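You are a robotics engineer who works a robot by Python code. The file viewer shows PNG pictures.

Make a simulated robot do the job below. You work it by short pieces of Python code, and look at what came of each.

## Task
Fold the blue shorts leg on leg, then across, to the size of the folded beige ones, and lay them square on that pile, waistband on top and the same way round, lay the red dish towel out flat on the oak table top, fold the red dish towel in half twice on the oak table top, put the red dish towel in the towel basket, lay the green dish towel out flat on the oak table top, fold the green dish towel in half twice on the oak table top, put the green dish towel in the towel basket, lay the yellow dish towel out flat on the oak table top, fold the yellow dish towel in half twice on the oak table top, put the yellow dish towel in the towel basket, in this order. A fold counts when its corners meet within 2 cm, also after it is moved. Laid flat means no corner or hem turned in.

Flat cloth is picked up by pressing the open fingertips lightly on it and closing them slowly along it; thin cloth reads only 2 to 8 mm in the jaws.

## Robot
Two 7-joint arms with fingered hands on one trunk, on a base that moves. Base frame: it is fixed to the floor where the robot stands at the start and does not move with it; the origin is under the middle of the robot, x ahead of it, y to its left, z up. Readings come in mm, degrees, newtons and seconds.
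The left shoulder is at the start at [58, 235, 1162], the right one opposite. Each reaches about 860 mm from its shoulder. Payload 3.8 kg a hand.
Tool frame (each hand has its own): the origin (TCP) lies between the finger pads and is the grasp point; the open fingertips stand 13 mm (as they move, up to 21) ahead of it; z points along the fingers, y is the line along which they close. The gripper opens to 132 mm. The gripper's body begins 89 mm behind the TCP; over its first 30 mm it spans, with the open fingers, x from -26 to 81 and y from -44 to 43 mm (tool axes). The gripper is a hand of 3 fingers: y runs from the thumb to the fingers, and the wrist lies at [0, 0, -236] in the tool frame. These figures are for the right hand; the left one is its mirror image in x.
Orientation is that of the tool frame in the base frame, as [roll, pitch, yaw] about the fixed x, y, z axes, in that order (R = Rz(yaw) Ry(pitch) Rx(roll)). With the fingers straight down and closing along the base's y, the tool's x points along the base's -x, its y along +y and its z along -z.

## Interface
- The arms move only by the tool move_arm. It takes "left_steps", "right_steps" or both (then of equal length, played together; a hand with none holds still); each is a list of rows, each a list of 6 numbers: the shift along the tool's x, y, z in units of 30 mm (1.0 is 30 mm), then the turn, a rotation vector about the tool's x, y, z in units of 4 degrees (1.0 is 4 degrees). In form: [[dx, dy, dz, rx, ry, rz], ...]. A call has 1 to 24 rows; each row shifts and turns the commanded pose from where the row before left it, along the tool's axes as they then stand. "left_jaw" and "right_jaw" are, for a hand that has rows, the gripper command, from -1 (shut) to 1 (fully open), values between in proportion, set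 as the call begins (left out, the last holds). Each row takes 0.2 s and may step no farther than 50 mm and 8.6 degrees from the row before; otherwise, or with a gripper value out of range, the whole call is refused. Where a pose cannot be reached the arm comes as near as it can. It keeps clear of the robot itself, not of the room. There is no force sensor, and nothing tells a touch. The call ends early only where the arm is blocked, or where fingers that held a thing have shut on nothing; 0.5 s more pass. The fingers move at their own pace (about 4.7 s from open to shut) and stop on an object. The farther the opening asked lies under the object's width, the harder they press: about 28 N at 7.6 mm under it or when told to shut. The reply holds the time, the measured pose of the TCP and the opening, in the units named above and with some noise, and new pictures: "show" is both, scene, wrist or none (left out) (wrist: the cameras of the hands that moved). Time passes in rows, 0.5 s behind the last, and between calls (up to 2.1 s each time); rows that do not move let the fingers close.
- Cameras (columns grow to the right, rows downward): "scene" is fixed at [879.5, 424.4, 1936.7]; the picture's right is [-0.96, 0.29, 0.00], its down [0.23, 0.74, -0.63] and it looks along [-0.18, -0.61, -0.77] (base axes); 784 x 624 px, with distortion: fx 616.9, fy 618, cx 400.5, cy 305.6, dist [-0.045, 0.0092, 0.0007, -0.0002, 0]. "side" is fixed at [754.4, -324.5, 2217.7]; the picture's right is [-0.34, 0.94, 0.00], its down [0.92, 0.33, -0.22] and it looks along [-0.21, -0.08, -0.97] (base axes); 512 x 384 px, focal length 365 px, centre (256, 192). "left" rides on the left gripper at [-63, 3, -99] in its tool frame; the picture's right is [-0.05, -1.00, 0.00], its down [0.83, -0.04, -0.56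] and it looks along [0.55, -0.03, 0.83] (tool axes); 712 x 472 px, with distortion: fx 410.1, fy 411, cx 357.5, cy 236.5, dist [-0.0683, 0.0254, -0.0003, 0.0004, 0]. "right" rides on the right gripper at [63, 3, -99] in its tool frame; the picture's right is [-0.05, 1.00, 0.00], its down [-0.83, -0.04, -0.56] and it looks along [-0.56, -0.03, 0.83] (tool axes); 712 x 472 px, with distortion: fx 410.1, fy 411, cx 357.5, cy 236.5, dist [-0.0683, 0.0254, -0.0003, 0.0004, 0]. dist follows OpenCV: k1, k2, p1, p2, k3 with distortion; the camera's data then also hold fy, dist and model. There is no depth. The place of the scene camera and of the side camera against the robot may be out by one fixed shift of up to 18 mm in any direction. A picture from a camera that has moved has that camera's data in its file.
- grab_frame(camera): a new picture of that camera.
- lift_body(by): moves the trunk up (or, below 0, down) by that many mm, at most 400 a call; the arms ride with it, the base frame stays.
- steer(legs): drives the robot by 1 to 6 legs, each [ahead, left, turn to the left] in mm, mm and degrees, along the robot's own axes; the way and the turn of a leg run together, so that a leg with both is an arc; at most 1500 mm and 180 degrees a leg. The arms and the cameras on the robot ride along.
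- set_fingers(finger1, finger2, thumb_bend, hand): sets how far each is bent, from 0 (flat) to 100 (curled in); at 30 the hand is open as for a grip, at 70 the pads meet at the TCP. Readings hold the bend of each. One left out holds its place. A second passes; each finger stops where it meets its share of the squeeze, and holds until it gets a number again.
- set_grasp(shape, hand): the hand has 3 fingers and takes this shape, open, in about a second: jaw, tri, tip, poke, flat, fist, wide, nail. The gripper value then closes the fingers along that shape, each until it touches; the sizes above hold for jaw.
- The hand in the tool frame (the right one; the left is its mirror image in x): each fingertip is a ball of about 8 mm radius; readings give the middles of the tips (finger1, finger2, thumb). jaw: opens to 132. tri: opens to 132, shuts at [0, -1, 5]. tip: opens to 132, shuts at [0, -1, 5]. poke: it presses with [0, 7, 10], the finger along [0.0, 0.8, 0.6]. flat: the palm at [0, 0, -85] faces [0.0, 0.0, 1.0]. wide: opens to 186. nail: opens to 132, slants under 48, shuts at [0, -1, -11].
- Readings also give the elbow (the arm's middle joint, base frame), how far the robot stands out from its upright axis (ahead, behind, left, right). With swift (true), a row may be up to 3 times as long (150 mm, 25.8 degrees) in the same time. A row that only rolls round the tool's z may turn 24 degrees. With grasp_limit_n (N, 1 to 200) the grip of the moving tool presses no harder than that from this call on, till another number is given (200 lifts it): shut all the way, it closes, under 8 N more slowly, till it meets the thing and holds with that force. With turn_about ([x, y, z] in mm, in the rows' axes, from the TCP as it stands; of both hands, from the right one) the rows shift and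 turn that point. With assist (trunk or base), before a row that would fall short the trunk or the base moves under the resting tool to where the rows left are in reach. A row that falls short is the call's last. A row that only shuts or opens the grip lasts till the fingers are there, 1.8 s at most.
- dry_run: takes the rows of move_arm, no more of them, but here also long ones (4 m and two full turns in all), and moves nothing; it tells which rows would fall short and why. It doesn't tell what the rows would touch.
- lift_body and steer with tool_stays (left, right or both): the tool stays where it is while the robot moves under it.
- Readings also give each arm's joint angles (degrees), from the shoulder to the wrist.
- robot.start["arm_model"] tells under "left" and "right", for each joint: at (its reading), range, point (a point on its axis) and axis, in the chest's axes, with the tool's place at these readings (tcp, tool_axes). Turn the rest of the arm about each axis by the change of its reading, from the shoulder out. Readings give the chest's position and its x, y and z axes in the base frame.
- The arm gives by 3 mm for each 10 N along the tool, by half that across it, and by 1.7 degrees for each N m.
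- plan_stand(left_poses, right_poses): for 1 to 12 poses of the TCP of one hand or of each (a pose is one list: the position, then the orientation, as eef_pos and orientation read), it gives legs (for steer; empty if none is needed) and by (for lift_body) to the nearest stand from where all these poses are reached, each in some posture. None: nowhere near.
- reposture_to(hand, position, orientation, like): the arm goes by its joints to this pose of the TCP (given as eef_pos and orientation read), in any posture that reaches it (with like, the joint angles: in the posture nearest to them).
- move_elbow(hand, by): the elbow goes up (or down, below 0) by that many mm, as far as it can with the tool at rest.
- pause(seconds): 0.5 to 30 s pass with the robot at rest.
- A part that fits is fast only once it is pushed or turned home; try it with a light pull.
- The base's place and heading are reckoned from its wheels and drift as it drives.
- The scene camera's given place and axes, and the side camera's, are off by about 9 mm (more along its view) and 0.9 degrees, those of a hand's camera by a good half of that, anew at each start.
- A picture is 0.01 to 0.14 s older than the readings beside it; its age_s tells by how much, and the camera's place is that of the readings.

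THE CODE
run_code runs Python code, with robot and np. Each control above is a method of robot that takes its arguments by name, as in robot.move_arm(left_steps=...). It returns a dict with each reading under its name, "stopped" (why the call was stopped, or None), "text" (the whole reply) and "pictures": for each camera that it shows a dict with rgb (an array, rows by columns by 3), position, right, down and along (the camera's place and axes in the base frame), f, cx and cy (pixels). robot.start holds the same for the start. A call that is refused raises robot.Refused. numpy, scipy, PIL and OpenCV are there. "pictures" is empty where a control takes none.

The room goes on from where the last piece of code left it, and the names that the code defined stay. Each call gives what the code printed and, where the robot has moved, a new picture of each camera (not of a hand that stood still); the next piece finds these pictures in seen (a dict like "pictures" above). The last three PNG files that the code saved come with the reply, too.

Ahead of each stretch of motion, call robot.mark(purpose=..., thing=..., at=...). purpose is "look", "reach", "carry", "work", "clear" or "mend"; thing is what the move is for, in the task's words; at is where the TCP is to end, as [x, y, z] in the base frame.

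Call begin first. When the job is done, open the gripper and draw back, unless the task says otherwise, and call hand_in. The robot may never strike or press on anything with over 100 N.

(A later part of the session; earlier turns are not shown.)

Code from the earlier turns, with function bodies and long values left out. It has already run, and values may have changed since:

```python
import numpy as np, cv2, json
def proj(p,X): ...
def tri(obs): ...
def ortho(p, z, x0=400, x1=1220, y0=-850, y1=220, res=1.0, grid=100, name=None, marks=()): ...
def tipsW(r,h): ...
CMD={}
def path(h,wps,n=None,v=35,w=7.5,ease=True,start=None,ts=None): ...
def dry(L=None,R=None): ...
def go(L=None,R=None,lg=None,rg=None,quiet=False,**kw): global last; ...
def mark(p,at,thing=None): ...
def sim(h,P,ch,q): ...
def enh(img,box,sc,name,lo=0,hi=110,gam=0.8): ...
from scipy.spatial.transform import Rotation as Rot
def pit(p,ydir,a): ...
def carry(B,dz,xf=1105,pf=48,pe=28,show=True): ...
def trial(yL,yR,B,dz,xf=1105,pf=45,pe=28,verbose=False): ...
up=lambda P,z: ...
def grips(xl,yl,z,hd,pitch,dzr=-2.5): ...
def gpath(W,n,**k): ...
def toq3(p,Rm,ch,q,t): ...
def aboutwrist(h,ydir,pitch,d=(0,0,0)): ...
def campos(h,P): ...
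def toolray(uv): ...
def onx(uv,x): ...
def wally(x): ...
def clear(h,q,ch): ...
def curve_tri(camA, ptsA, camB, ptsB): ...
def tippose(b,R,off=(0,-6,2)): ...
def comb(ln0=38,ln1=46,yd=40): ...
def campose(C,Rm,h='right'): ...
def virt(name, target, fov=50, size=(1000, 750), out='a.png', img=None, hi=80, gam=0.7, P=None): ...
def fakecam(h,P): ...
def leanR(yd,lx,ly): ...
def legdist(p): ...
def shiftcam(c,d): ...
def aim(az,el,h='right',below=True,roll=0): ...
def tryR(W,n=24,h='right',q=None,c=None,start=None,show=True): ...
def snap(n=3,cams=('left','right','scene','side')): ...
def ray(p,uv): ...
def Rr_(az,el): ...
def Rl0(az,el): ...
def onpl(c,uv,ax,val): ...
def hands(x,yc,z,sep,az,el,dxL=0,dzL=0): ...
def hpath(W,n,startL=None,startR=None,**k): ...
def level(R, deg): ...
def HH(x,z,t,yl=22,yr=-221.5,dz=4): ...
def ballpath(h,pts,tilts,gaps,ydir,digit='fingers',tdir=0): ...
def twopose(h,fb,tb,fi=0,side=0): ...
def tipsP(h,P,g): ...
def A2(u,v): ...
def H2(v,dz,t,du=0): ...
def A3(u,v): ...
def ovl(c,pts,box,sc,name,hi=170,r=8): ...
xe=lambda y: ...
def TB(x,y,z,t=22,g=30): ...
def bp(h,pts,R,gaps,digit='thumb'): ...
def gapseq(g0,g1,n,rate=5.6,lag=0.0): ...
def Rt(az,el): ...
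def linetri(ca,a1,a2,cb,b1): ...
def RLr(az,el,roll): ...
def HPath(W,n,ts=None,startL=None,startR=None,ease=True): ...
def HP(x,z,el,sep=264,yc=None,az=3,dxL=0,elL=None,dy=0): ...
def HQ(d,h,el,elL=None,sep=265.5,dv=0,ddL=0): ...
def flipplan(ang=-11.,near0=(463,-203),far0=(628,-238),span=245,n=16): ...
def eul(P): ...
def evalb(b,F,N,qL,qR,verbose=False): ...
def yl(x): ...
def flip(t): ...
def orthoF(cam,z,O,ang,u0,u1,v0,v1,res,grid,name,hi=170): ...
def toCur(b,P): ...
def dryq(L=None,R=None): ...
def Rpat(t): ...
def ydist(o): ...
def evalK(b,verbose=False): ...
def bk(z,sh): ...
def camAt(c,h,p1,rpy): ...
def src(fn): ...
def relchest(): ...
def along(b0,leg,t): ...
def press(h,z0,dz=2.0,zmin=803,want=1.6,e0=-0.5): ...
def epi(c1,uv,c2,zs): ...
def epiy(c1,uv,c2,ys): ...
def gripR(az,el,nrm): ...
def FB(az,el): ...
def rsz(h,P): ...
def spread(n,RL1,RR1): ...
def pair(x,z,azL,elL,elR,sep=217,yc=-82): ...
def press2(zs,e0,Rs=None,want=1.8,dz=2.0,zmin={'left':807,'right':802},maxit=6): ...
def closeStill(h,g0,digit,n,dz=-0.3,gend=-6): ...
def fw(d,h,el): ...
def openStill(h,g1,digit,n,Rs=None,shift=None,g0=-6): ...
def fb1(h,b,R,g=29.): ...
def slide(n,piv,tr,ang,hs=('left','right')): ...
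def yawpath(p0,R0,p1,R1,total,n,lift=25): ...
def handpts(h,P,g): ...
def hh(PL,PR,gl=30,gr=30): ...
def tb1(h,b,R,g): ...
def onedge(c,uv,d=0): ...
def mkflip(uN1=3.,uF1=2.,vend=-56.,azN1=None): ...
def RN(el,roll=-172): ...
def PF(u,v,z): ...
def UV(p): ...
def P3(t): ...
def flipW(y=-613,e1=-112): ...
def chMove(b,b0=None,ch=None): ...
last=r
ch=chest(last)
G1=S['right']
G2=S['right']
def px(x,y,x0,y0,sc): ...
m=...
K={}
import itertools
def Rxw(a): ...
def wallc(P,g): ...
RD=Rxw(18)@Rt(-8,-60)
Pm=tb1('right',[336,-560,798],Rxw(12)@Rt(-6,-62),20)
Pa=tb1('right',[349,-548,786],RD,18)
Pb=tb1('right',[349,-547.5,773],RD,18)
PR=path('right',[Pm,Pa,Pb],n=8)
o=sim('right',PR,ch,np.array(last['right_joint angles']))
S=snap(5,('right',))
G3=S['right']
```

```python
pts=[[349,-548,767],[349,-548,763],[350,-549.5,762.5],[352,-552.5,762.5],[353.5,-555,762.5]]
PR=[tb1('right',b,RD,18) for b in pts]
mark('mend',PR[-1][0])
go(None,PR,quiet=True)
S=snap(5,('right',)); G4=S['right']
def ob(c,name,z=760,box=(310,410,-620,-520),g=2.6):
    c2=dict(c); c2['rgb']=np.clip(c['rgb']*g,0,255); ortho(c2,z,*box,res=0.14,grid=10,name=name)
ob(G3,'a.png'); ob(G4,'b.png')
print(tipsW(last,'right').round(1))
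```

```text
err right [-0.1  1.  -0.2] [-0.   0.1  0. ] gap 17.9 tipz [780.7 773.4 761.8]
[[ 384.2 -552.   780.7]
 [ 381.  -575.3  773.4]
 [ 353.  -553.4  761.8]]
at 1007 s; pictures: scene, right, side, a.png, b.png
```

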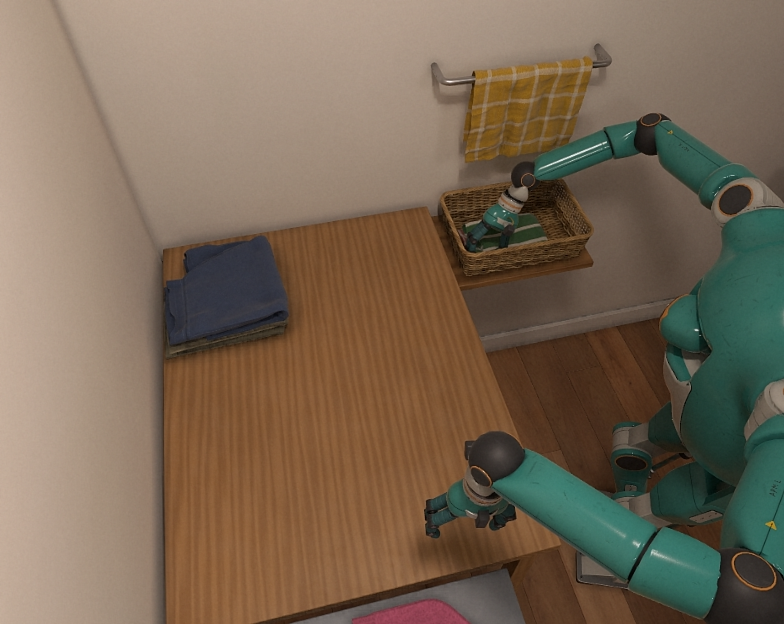

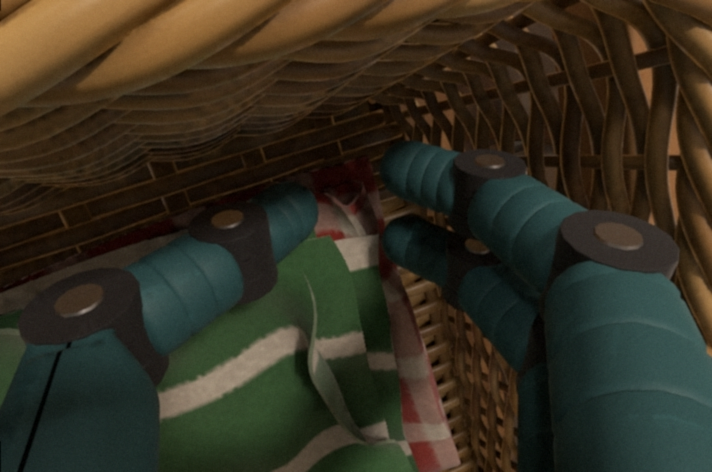

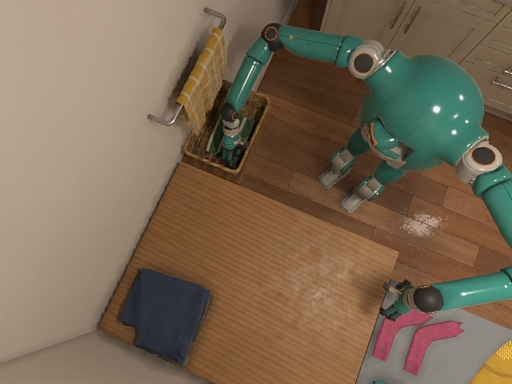

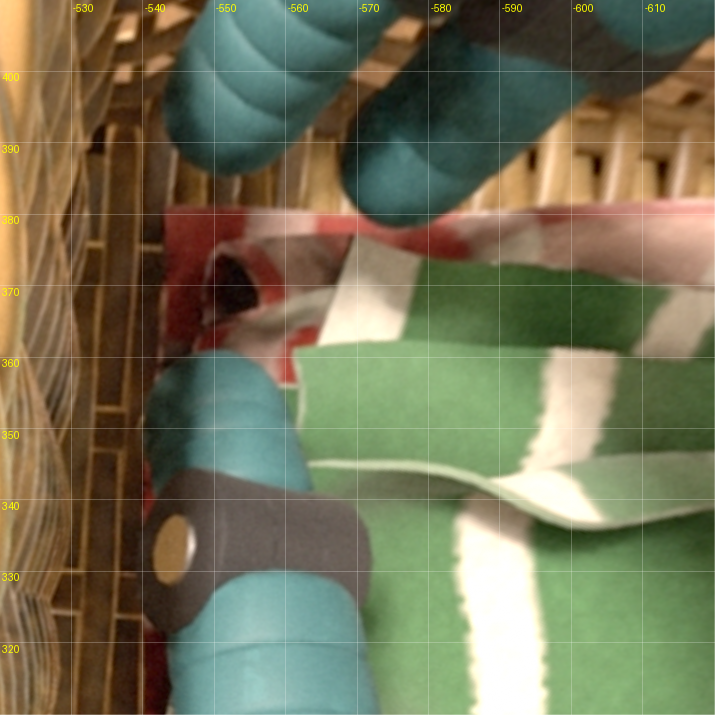

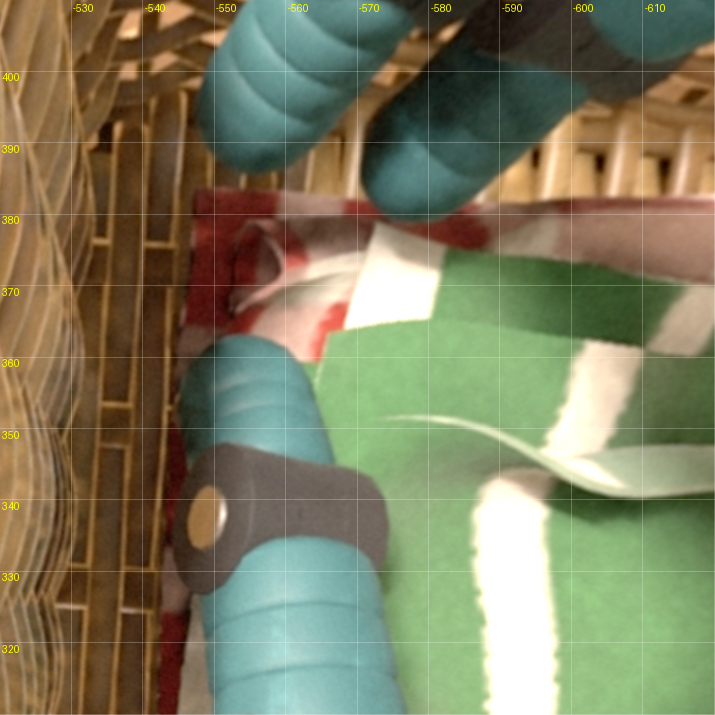

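```python
for k,(a,b) in {'gfold':((353,371),(393,342)),'redFR':((382,332),(416,308))}.items():
    X,e=tri([(G1,a),(G2,b)]); print(k,X.round(1),np.round(e,2))
W=[tb1('right',[351,-555,785],RD,18),(np.array([335,-578,830.]),Rxw(8)@Rt(-5,-66)),(np.array([260,-602,850.]),Rt(-3,-72)),(np.array([175,-606,842.]),Rt(-3,-72))]
PR=path('right',W,n=14)
o=sim('right',PR,ch,np.array(last['right_joint angles'])); print(min(ydist(x) for x in o),max(x[0] for x in o),o[-1][1].round(),rsz('right',PR))
if dry(None,PR):
    mark('mend',PR[-1][0])
    go(None,PR,rg=45,quiet=True)
    S=snap(5,('right','scene','side')); G5=S['right']
    enh(G5['rgb'],(0,0,712,472),1.4,'c.png',hi=130)
    c2=dict(G5); c2['rgb']=np.clip(G5['rgb']*1.8,0,255); ortho(c2,760,90,290,-730,-520,res=0.25,grid=10,name='b.png')
```

```text
gfold [ 359.9 -684.3  773.9] [0. 0.]
redFR [ 381.1 -682.3  760.4] [0.2 0.2]
33.66920035294447 0.19858769952894362 [ 53. 111. -68. 108. 109. -37. -20.] ([10, 17, 17, 18, 16, 18, 20, 20, 19, 18, 18, 19, 19, 10], [0.0, 1.2, 4.0, 4.0, 3.3, 2.3, 2.3, 2.3, 2.1, 0.0, 0.0, 0.0, 0.0, 0.0])
every row is in reach
  err right [-0.4 -0.3  0.6] [-0.  -0.1 -0.1] gap 44.5 tipz [847.5 847.6 829.1]
at 1011 s; pictures: scene, right, side, c.png, b.png
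```

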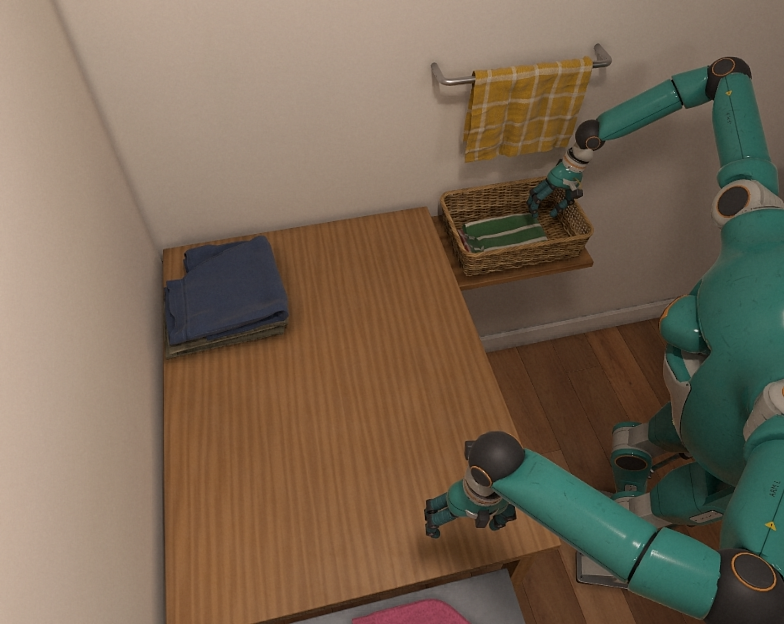

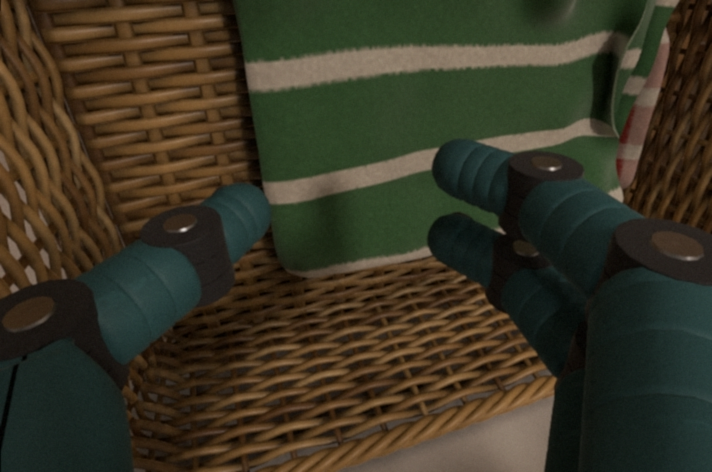

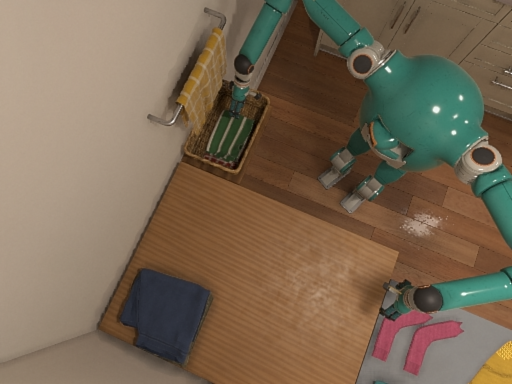

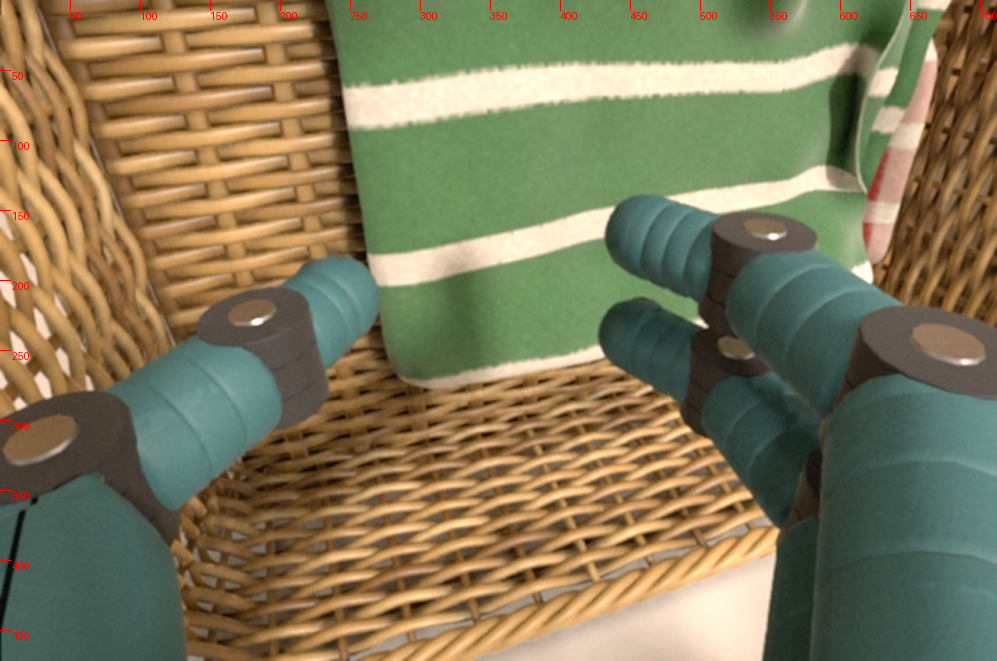

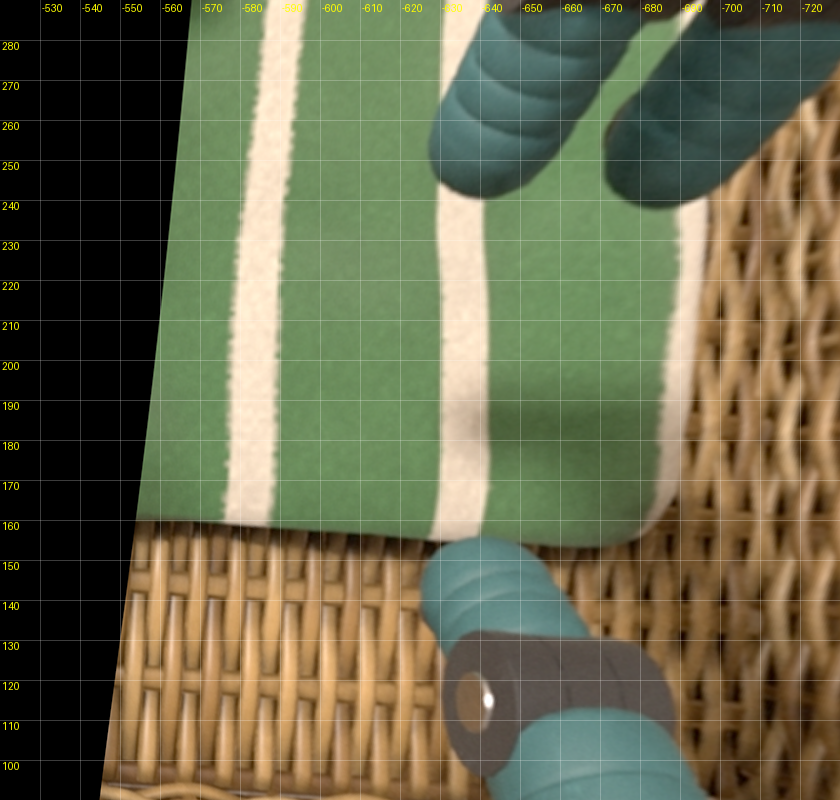

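```python
yy=-628; g=45
W=[tb1('right',[143,yy+6,795],Rt(-3,-73),g),tb1('right',[144,yy,762],Rt(-3,-71),g),tb1('right',[148,yy,752.8],Rt(-3,-67),g),tb1('right',[158,yy,752.4],Rt(-3,-63),g),tb1('right',[168,yy,752.4],Rt(-3,-60),g)]
PR=path('right',W,n=14,ts=np.cumsum([3,3,2,2.5,2.5]))
o=sim('right',PR,ch,np.array(last['right_joint angles'])); print(min(ydist(x) for x in o),max(x[0] for x in o),[x[1].round() for x in o[::4]],o[-1][1].round(),rsz('right',PR))
print([tipsP('right',P,g)[[2,0]].round().tolist() for P in PR[4:]])
dry(None,PR)
```

```text
16.905243801856614 0.18707261383822574 [array([ 52., 111., -69., 107., 109., -37., -21.]), array([ 50., 105., -71., 100., 110., -33., -25.]), array([ 46., 103., -71.,  99., 118., -24., -35.]), array([ 42., 102., -69.,  98., 129., -19., -46.])] [ 42. 102. -69.  98. 130. -18. -47.] ([7, 13, 12, 12, 13, 11, 6, 4, 2, 4, 4, 4, 4, 2], [0.2, 0.3, 0.3, 0.2, 0.7, 0.7, 1.3, 2.0, 1.8, 1.6, 1.6, 1.2, 1.2, 0.6])
[[[143.0, -626.0, 776.0], [202.0, -617.0, 795.0]], [[143.0, -628.0, 766.0], [202.0, -619.0, 785.0]], [[144.0, -628.0, 759.0], [203.0, -619.0, 780.0]], [[146.0, -628.0, 754.0], [204.0, -619.0, 777.0]], [[149.0, -628.0, 753.0], [206.0, -619.0, 777.0]], [[153.0, -628.0, 752.0], [209.0, -619.0, 778.0]], [[158.0, -628.0, 752.0], [213.0, -619.0, 780.0]], [[161.0, -628.0, 752.0], [216.0, -619.0, 781.0]], [[165.0, -628.0, 752.0], [220.0, -619.0, 782.0]], [[168.0, -628.0, 752.0], [222.0, -619.0, 783.0]]]
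every row is in reach
at 1011 s; pictures: scene, side
```

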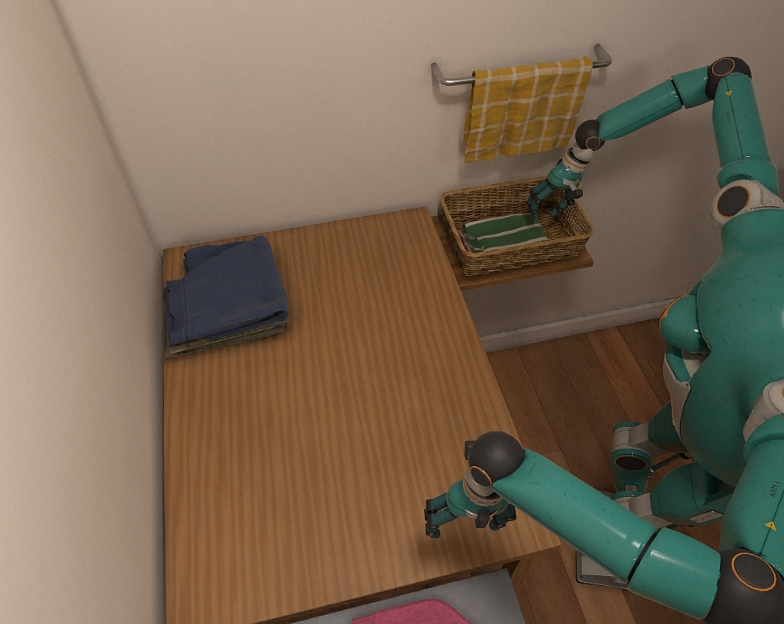

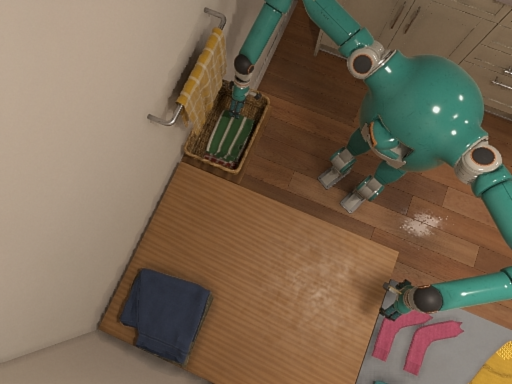

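```python
RB=lambda el: Rxw(-4)@Rt(-5,el)
W=[tb1('right',[143,yy+6,795],RB(-73),g),tb1('right',[144,yy,762],RB(-71),g),tb1('right',[148,yy,753],RB(-67),g)]
PR=path('right',W,n=8,ts=np.cumsum([3,3,2]))
mark('mend',PR[-1][0])
go(None,PR,quiet=True)
S=snap(4,('right',)); G6=S['right']
enh(G6['rgb'],(100,0,560,400),2,'c.png',hi=100)
print(tipsW(last,'right').round(1))
```

```text
err right [-2.4 -0.5  3.1] [-0.2  0.6 -0.1] gap 44.5 tipz [778.9 780.9 757.7]
[[ 202.7 -619.7  778.9]
 [ 200.7 -643.6  780.9]
 [ 146.4 -628.2  757.7]]
at 1013 s; pictures: scene, right, side, c.png
```

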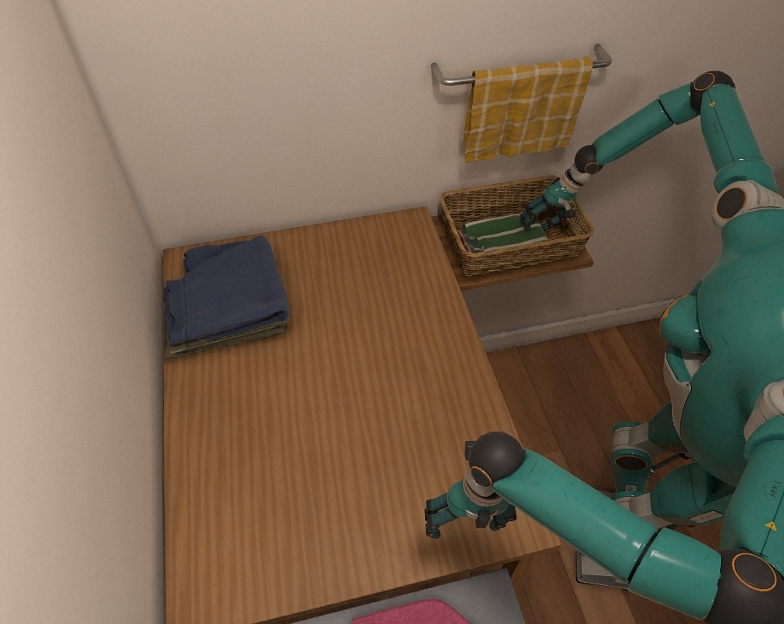

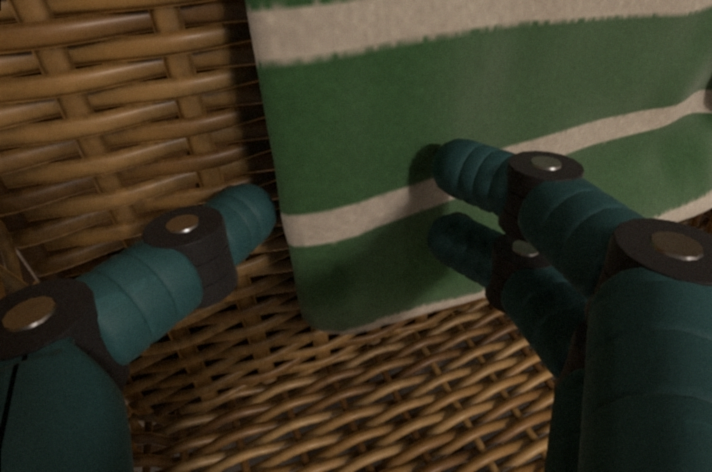

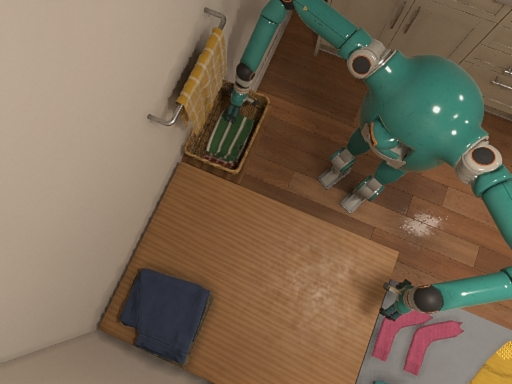

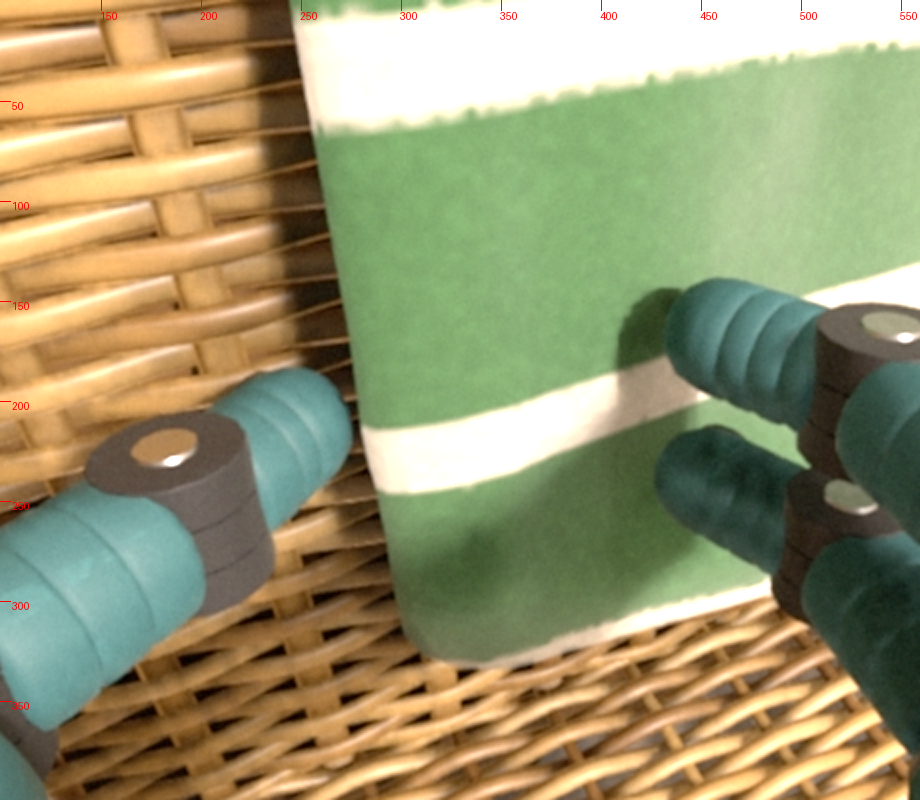

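```python
for k,(a,b) in {'s2a':((263,182),(280,213)),'s2b':((270,205),(293,246)),'s1a':((245,62),(248,13)),'s1b':((249,92),(258,65))}.items():
    X,e=tri([(G5,a),(G6,b)]); print(k,X.round(1),np.round(e,2))
print(G5['position'].round(),G6['position'].round())
```

```text
s2a [ 155.5 -624.3  767.3] [0.1 0.1]
s2b [ 156.2 -635.2  769. ] [0.1 0.1]
s1a [ 159.8 -576.4  761.6] [0.9 0.9]
s1b [ 158.2 -585.   771.7] [0.4 0.4]
[ 154. -546.  936.] [ 147. -562.  859.]
at 1013 s; pictures: none, as the robot has not moved
```

```python
W=[tb1('right',[148,yy,758.3],RB(-67),g),tb1('right',[158,yy,758.0],RB(-65),g),tb1('right',[171,yy,758.0],RB(-62),g)]
PR=[W[0]]+path('right',W[1:],n=6,start=W[0])
go(None,PR,quiet=True)
S=snap(4,('right','scene')); G7=S['right']
enh(G7['rgb'],(100,0,560,400),2,'c.png',hi=100)
enh(S['scene']['rgb'],(430,160,610,290),5,'a.png',hi=180)
print(tipsW(last,'right').round(1))
```

```text
err right [-0.5 -0.   0.2] [-0.1 -0.   0. ] gap 44.1 tipz [786.1 788.  759.3]
[[ 225.1 -618.6  786.1]
 [ 223.2 -642.5  788. ]
 [ 170.  -627.1  759.3]]
at 1014 s; pictures: scene, right, side, c.png, a.png
```

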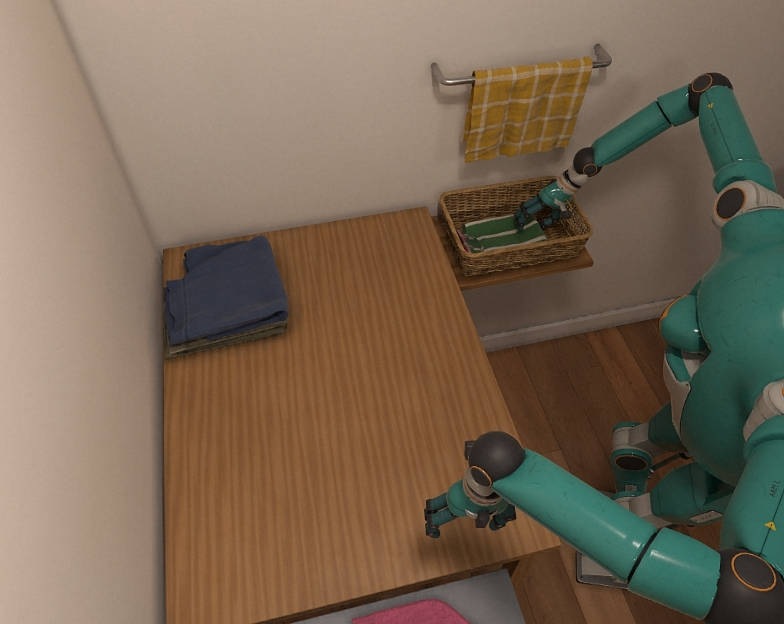

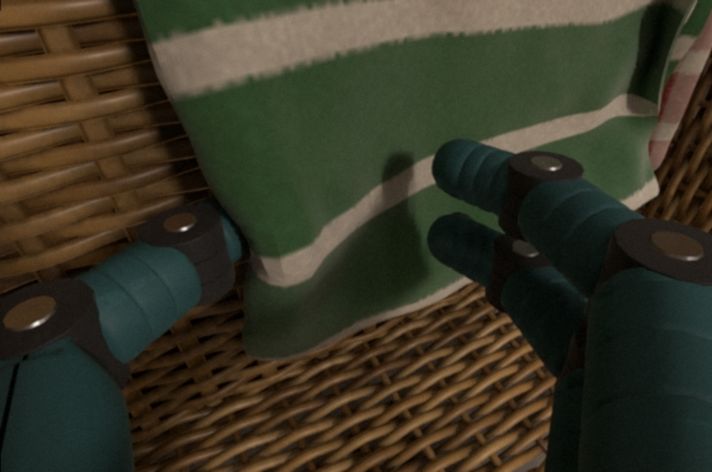

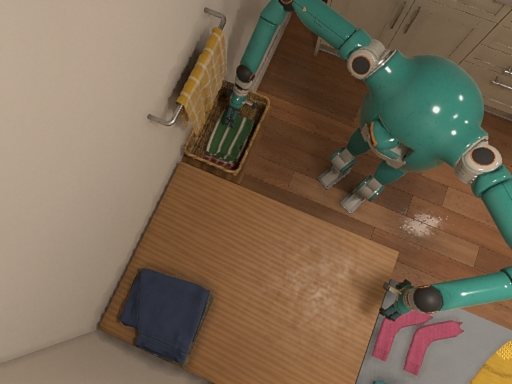

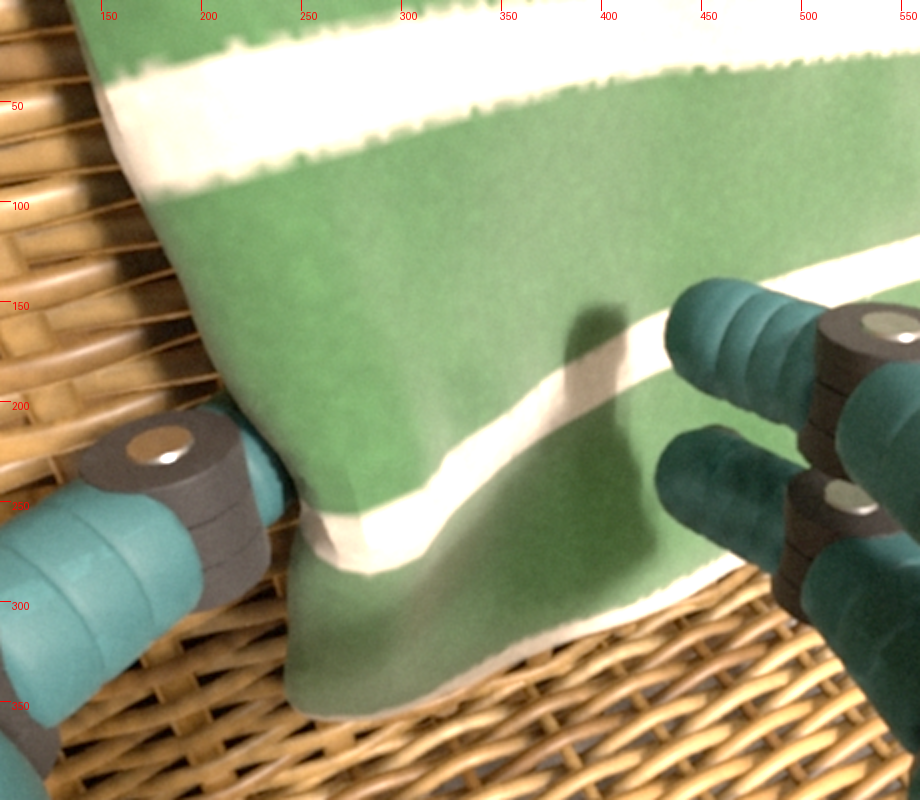

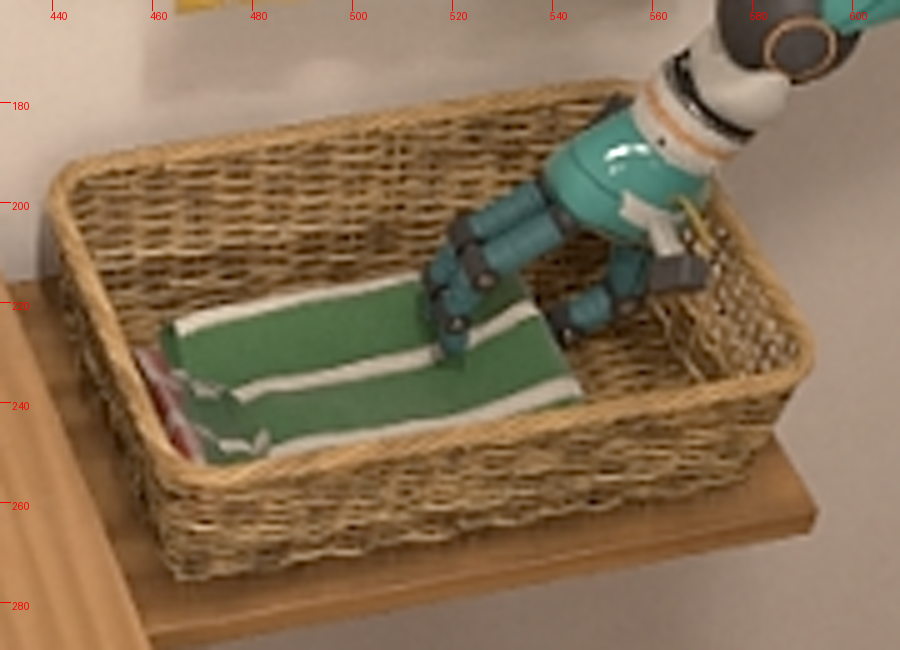

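```python
R_=RB(-60)
PR=[tb1('right',b,r_,g) for b,r_ in (([174,yy,758.3],RB(-62)),([178,yy,759],RB(-61)),([182,yy,764],R_),([184,yy,769],R_))]
go(None,PR,quiet=True)
S=snap(2,('right',)); enh(S['right']['rgb'],(60,0,560,420),1.8,'a.png',hi=100)
PR=closeStill('right',44,'thumb',10,dz=1.0,gend=-3)
go(None,PR,rg=0,quiet=True)
S=snap(4,('right','scene')); G7=S['right']
enh(G7['rgb'],(60,0,560,420),1.8,'c.png',hi=100)
print(tipsW(last,'right').round(1),last['right_fingertips'])
```

```text
err right [-1.1 -0.   0.7] [-0.   0.1 -0.2] gap 44.1 tipz [799.5 801.3 769.1]
  err right [-0.4 -0.2  0.4] [-0.   0.1 -0.2] gap 0.0 tipz [775.2 777.3 767.7]
[[ 198.7 -617.5  775.2]
 [ 195.6 -641.1  777.3]
 [ 183.7 -628.8  767.7]] [[11.6, 7.7, 6.8], [-12.2, 7.1, 5.9], [-0.4, -8.5, 7.0]]
at 1018 s; pictures: scene, right, side, a.png, c.png
```

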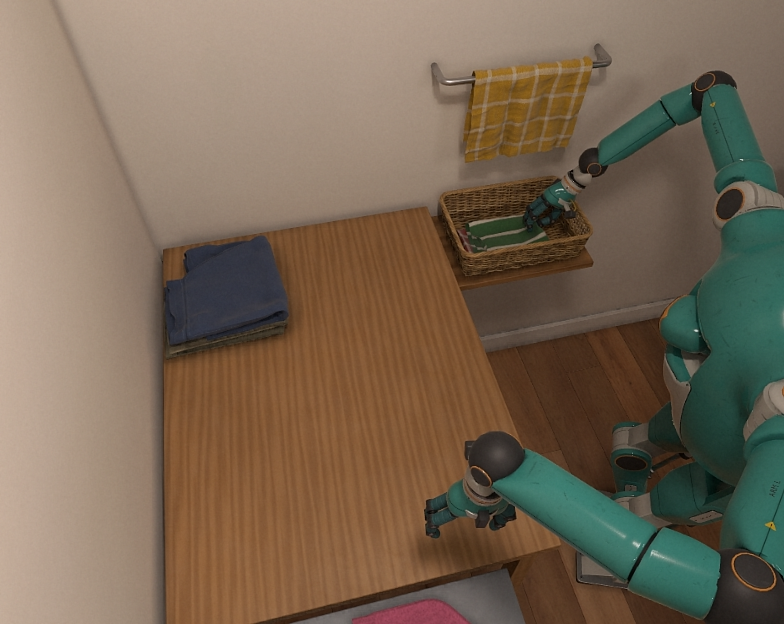

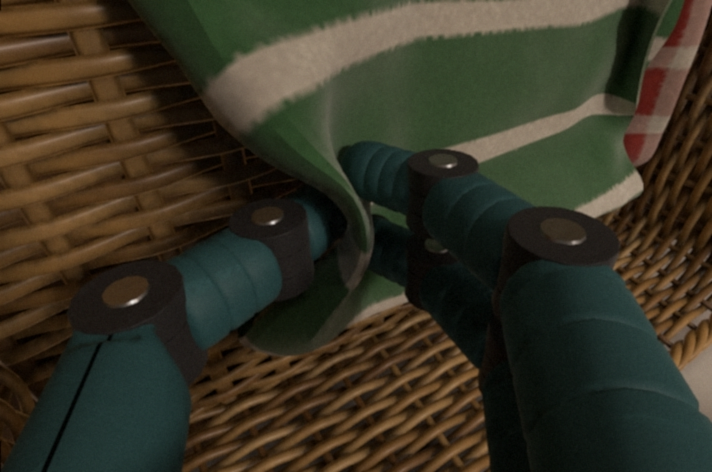

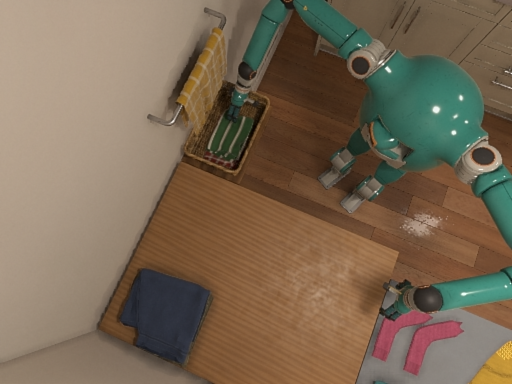

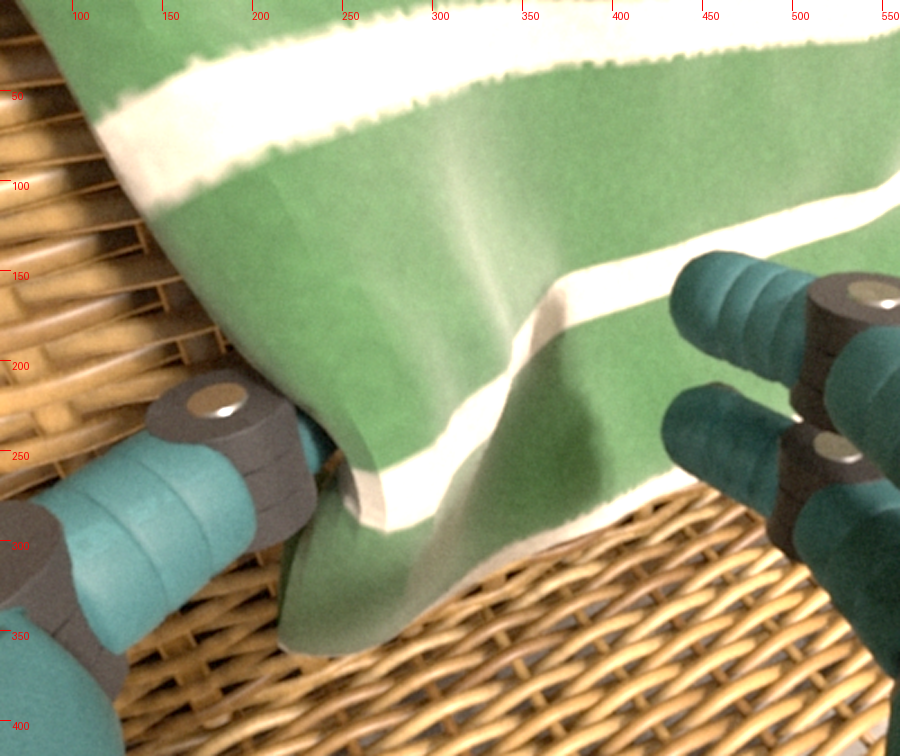

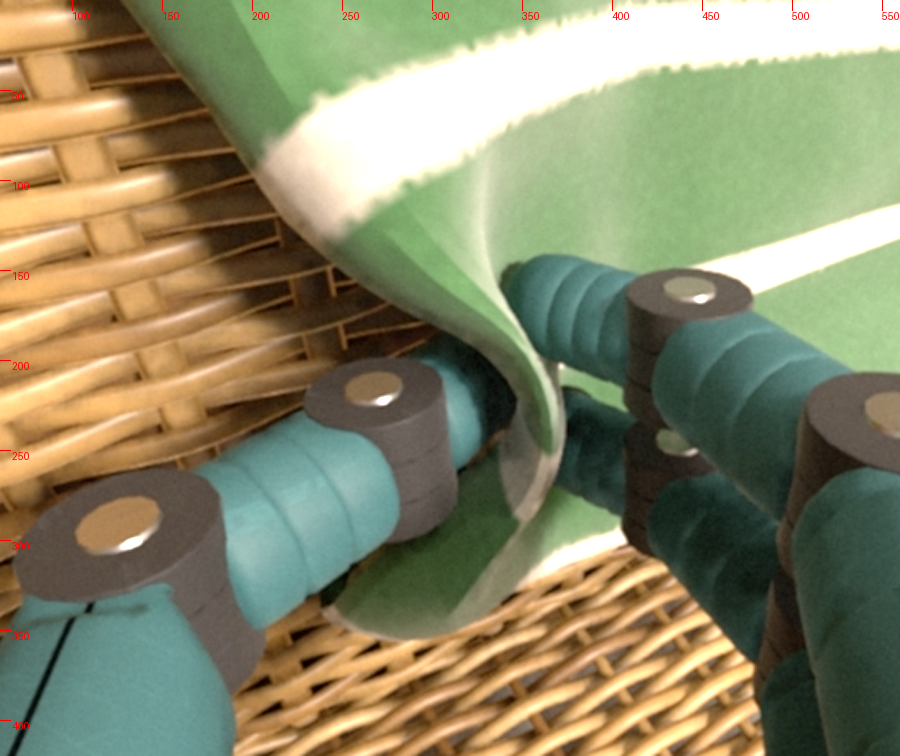

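```python
p0=CMD['right'][0]
PR=path('right',[(p0+np.array([3,2,25]),RB(-60)),(p0+np.array([22,10,80]),RB(-62))],n=7)
go(None,PR,quiet=True)
S=snap(4,('right','scene','side'))
enh(S['right']['rgb'],(0,0,712,472),1.4,'c.png',hi=110)
enh(S['scene']['rgb'],(430,140,610,290),5,'a.png',hi=180)
print(last['right_fingertips'])
```

```text
err right [-0.9  0.1  0.2] [-0.1 -0.1 -0.1] gap 0.0 tipz [855.2 856.7 849. ]
[[11.8, 5.2, 4.8], [-11.4, 5.9, 5.4], [0.2, -8.1, 5.6]]
at 1020 s; pictures: scene, right, side, c.png, a.png
```

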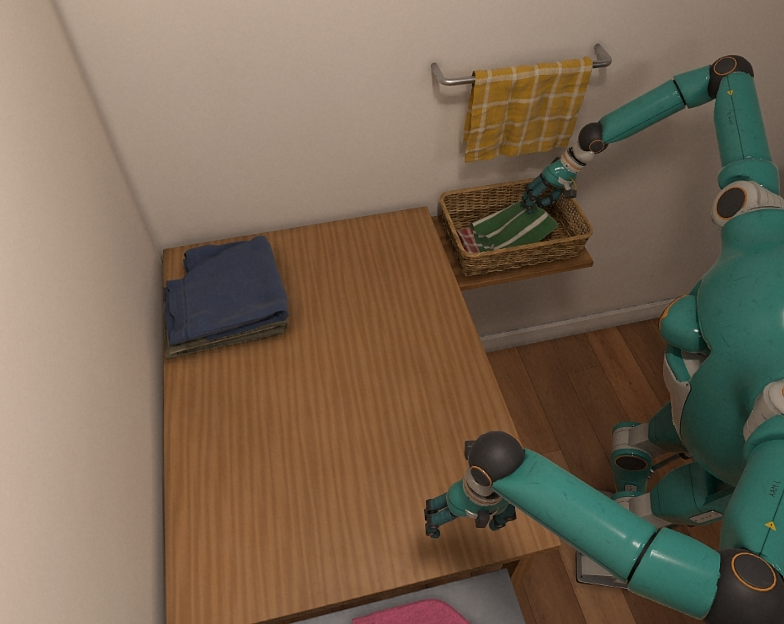

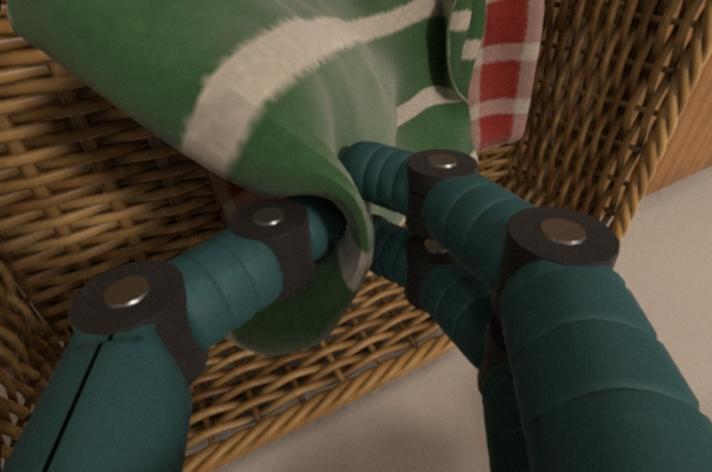

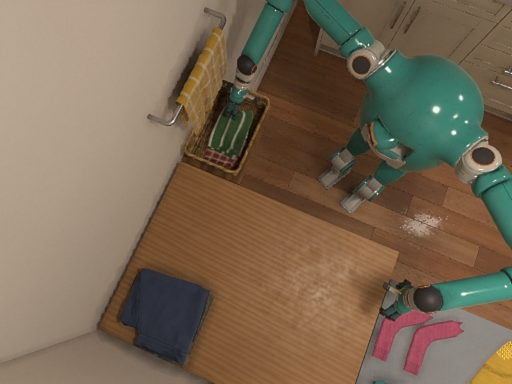

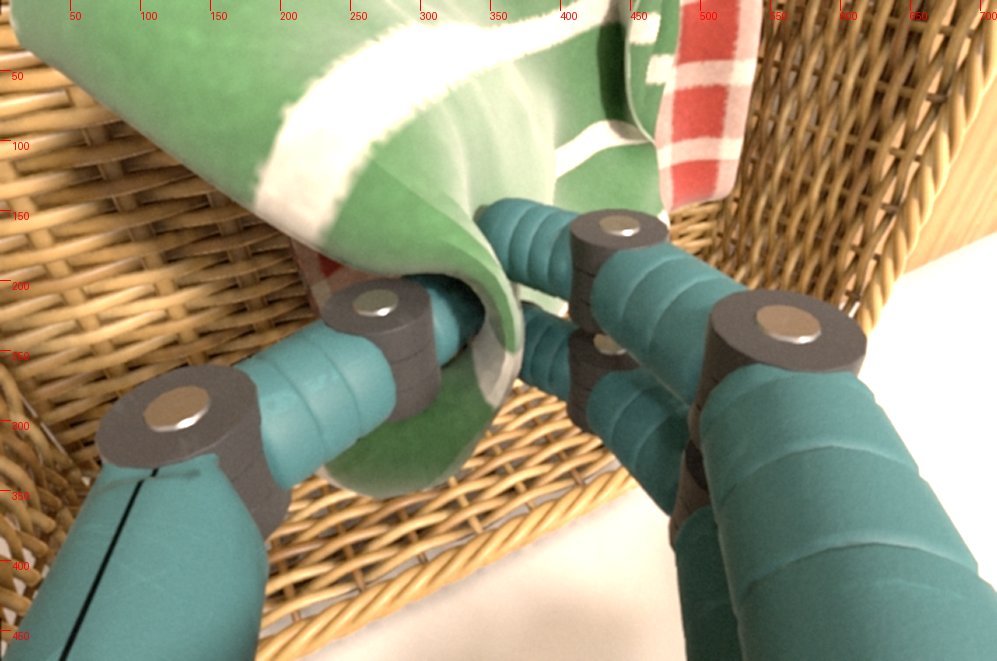

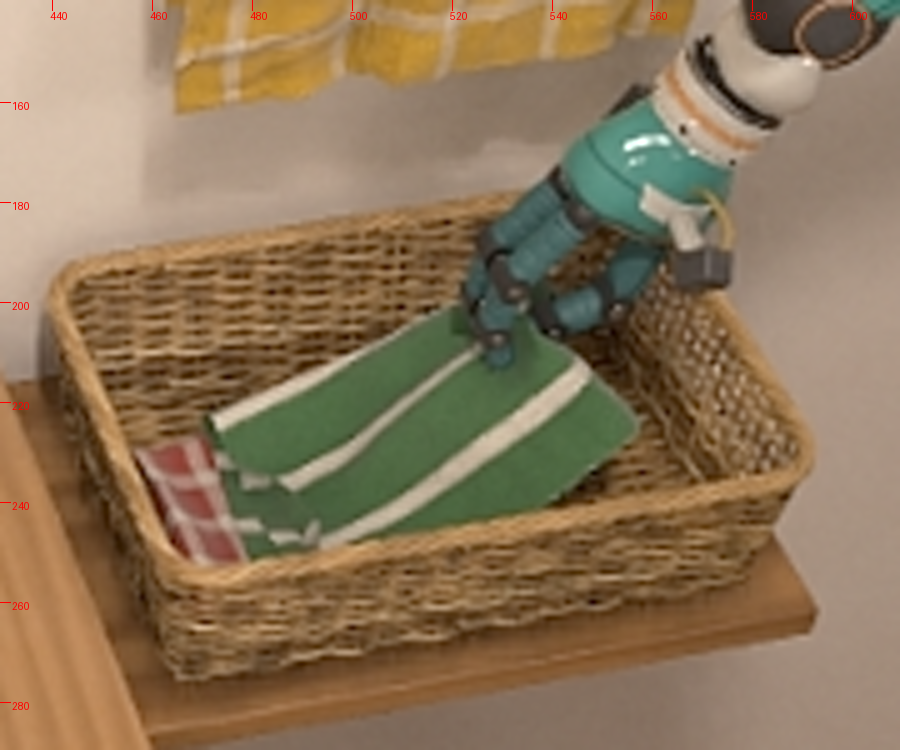

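```python
W=[(np.array([258,-606,930.]),RB(-64)),(np.array([305,-596,1000.]),RB(-66)),(np.array([335,-565,1062.]),Rt(-4,-68)),(np.array([372,-440,1068.]),Rt(-3,-70)),(np.array([400,-270,1030.]),Rt(-3,-70)),(np.array([412,-205,985.]),Rt(-3,-72))]
PR=path('right',W,n=24,ts=np.cumsum([85/18,85/20,75/22,130/30,176/32,80/22]))
W2=[(np.array([440,-200,945.]),Rt(-3,-74)),(np.array([500,-202,912.]),Rt(-3,-78)),(np.array([560,-205,868.]),Rt(-3,-80)),(np.array([605,-207,832.]),Rt(-3,-80)),(np.array([630,-208,822.]),Rt(-3,-78))]
PR2=path('right',W2,n=16,start=PR[-1])
o=sim('right',PR+PR2,ch,np.array(last['right_joint angles']))
for x in o[::3]: print(x[4].round(),round(x[0]),x[1].round(),x[2].round(),clear('right',x[1],ch),round(ydist(x)))
print(rsz('right',PR)); dry(None,PR)
```

```text
[ 215. -616.  866.] 0 [ 48. 112. -62. 110. 105. -26. -15.] [-123. -498. 1242.] (91, 200, 124) 41
[ 250. -608.  918.] 0 [ 53. 111. -55. 111. 102. -39.  -7.] [-118. -500. 1243.] (77, 199, 134) 43
[ 287. -601.  972.] 0 [ 61. 106. -48. 108. 100. -55.  -2.] [-100. -511. 1229.] (67, 189, 143) 44
[ 320. -585. 1037.] 0 [ 72.  99. -43. 102. 101. -73.   1.] [ -65. -524. 1215.] (87, 178, 153) 60
[ 350. -527. 1066.] 0 [ 80.  91. -42. 104.  99. -83.  11.] [ -24. -531. 1206.] (109, 172, 203) 118
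[ 376. -418. 1067.] 0 [ 88.  81. -44. 115.  95. -89.  32.] [  36. -531. 1198.] (105, 175, 312) 121
[ 394. -307. 1043.] 0 [ 94.  66. -49. 124.  88. -92.  53.] [ 116. -514. 1186.] (126, 197, 424) 128
[ 407. -231. 1008.] 0 [ 97.  53. -56. 125.  82. -94.  66.] [ 184. -480. 1170.] (165, 234, 501) 162
[ 416. -204.  976.] 0 [ 96.  47. -60. 123.  78. -93.  69.] [ 209. -462. 1152.] (187, 254, 529) 180
[ 452. -200.  936.] 0 [ 94.  42. -64. 114.  74. -90.  64.] [ 226. -445. 1130.] (209, 272, 534) 197
[ 502. -202.  911.] 0 [ 95.  35. -66.  98.  74. -88.  55.] [ 250. -418. 1120.] (239, 300, 535) 224
[ 547. -204.  878.] 0 [ 95.  29. -68.  83.  73. -85.  47.] [ 269. -388. 1107.] (272, 331, 535) 254
[ 589. -206.  843.] 0 [ 95.  21. -70.  66.  72. -80.  39.] [ 288. -350. 1093.] (313, 369, 535) 292
[ 630. -208.  822.] 0 [ 96.  13. -70.  50.  72. -74.  30.] [ 303. -310. 1086.] (354, 410, 536) 332
([10, 20, 21, 21, 22, 22, 23, 23, 24, 29, 26, 20, 31, 38, 39, 36, 38, 39, 37, 33, 27, 26, 24, 11], [0.2, 0.5, 0.5, 0.5, 0.5, 0.5, 0.5, 0.5, 1.0, 1.6, 1.6, 1.0, 0.6, 0.6, 0.6, 0.2, 0.0, 0.0, 0.0, 0.0, 0.5, 0.6, 0.6, 0.3])
every row is in reach
at 1020 s; pictures: scene, side
```

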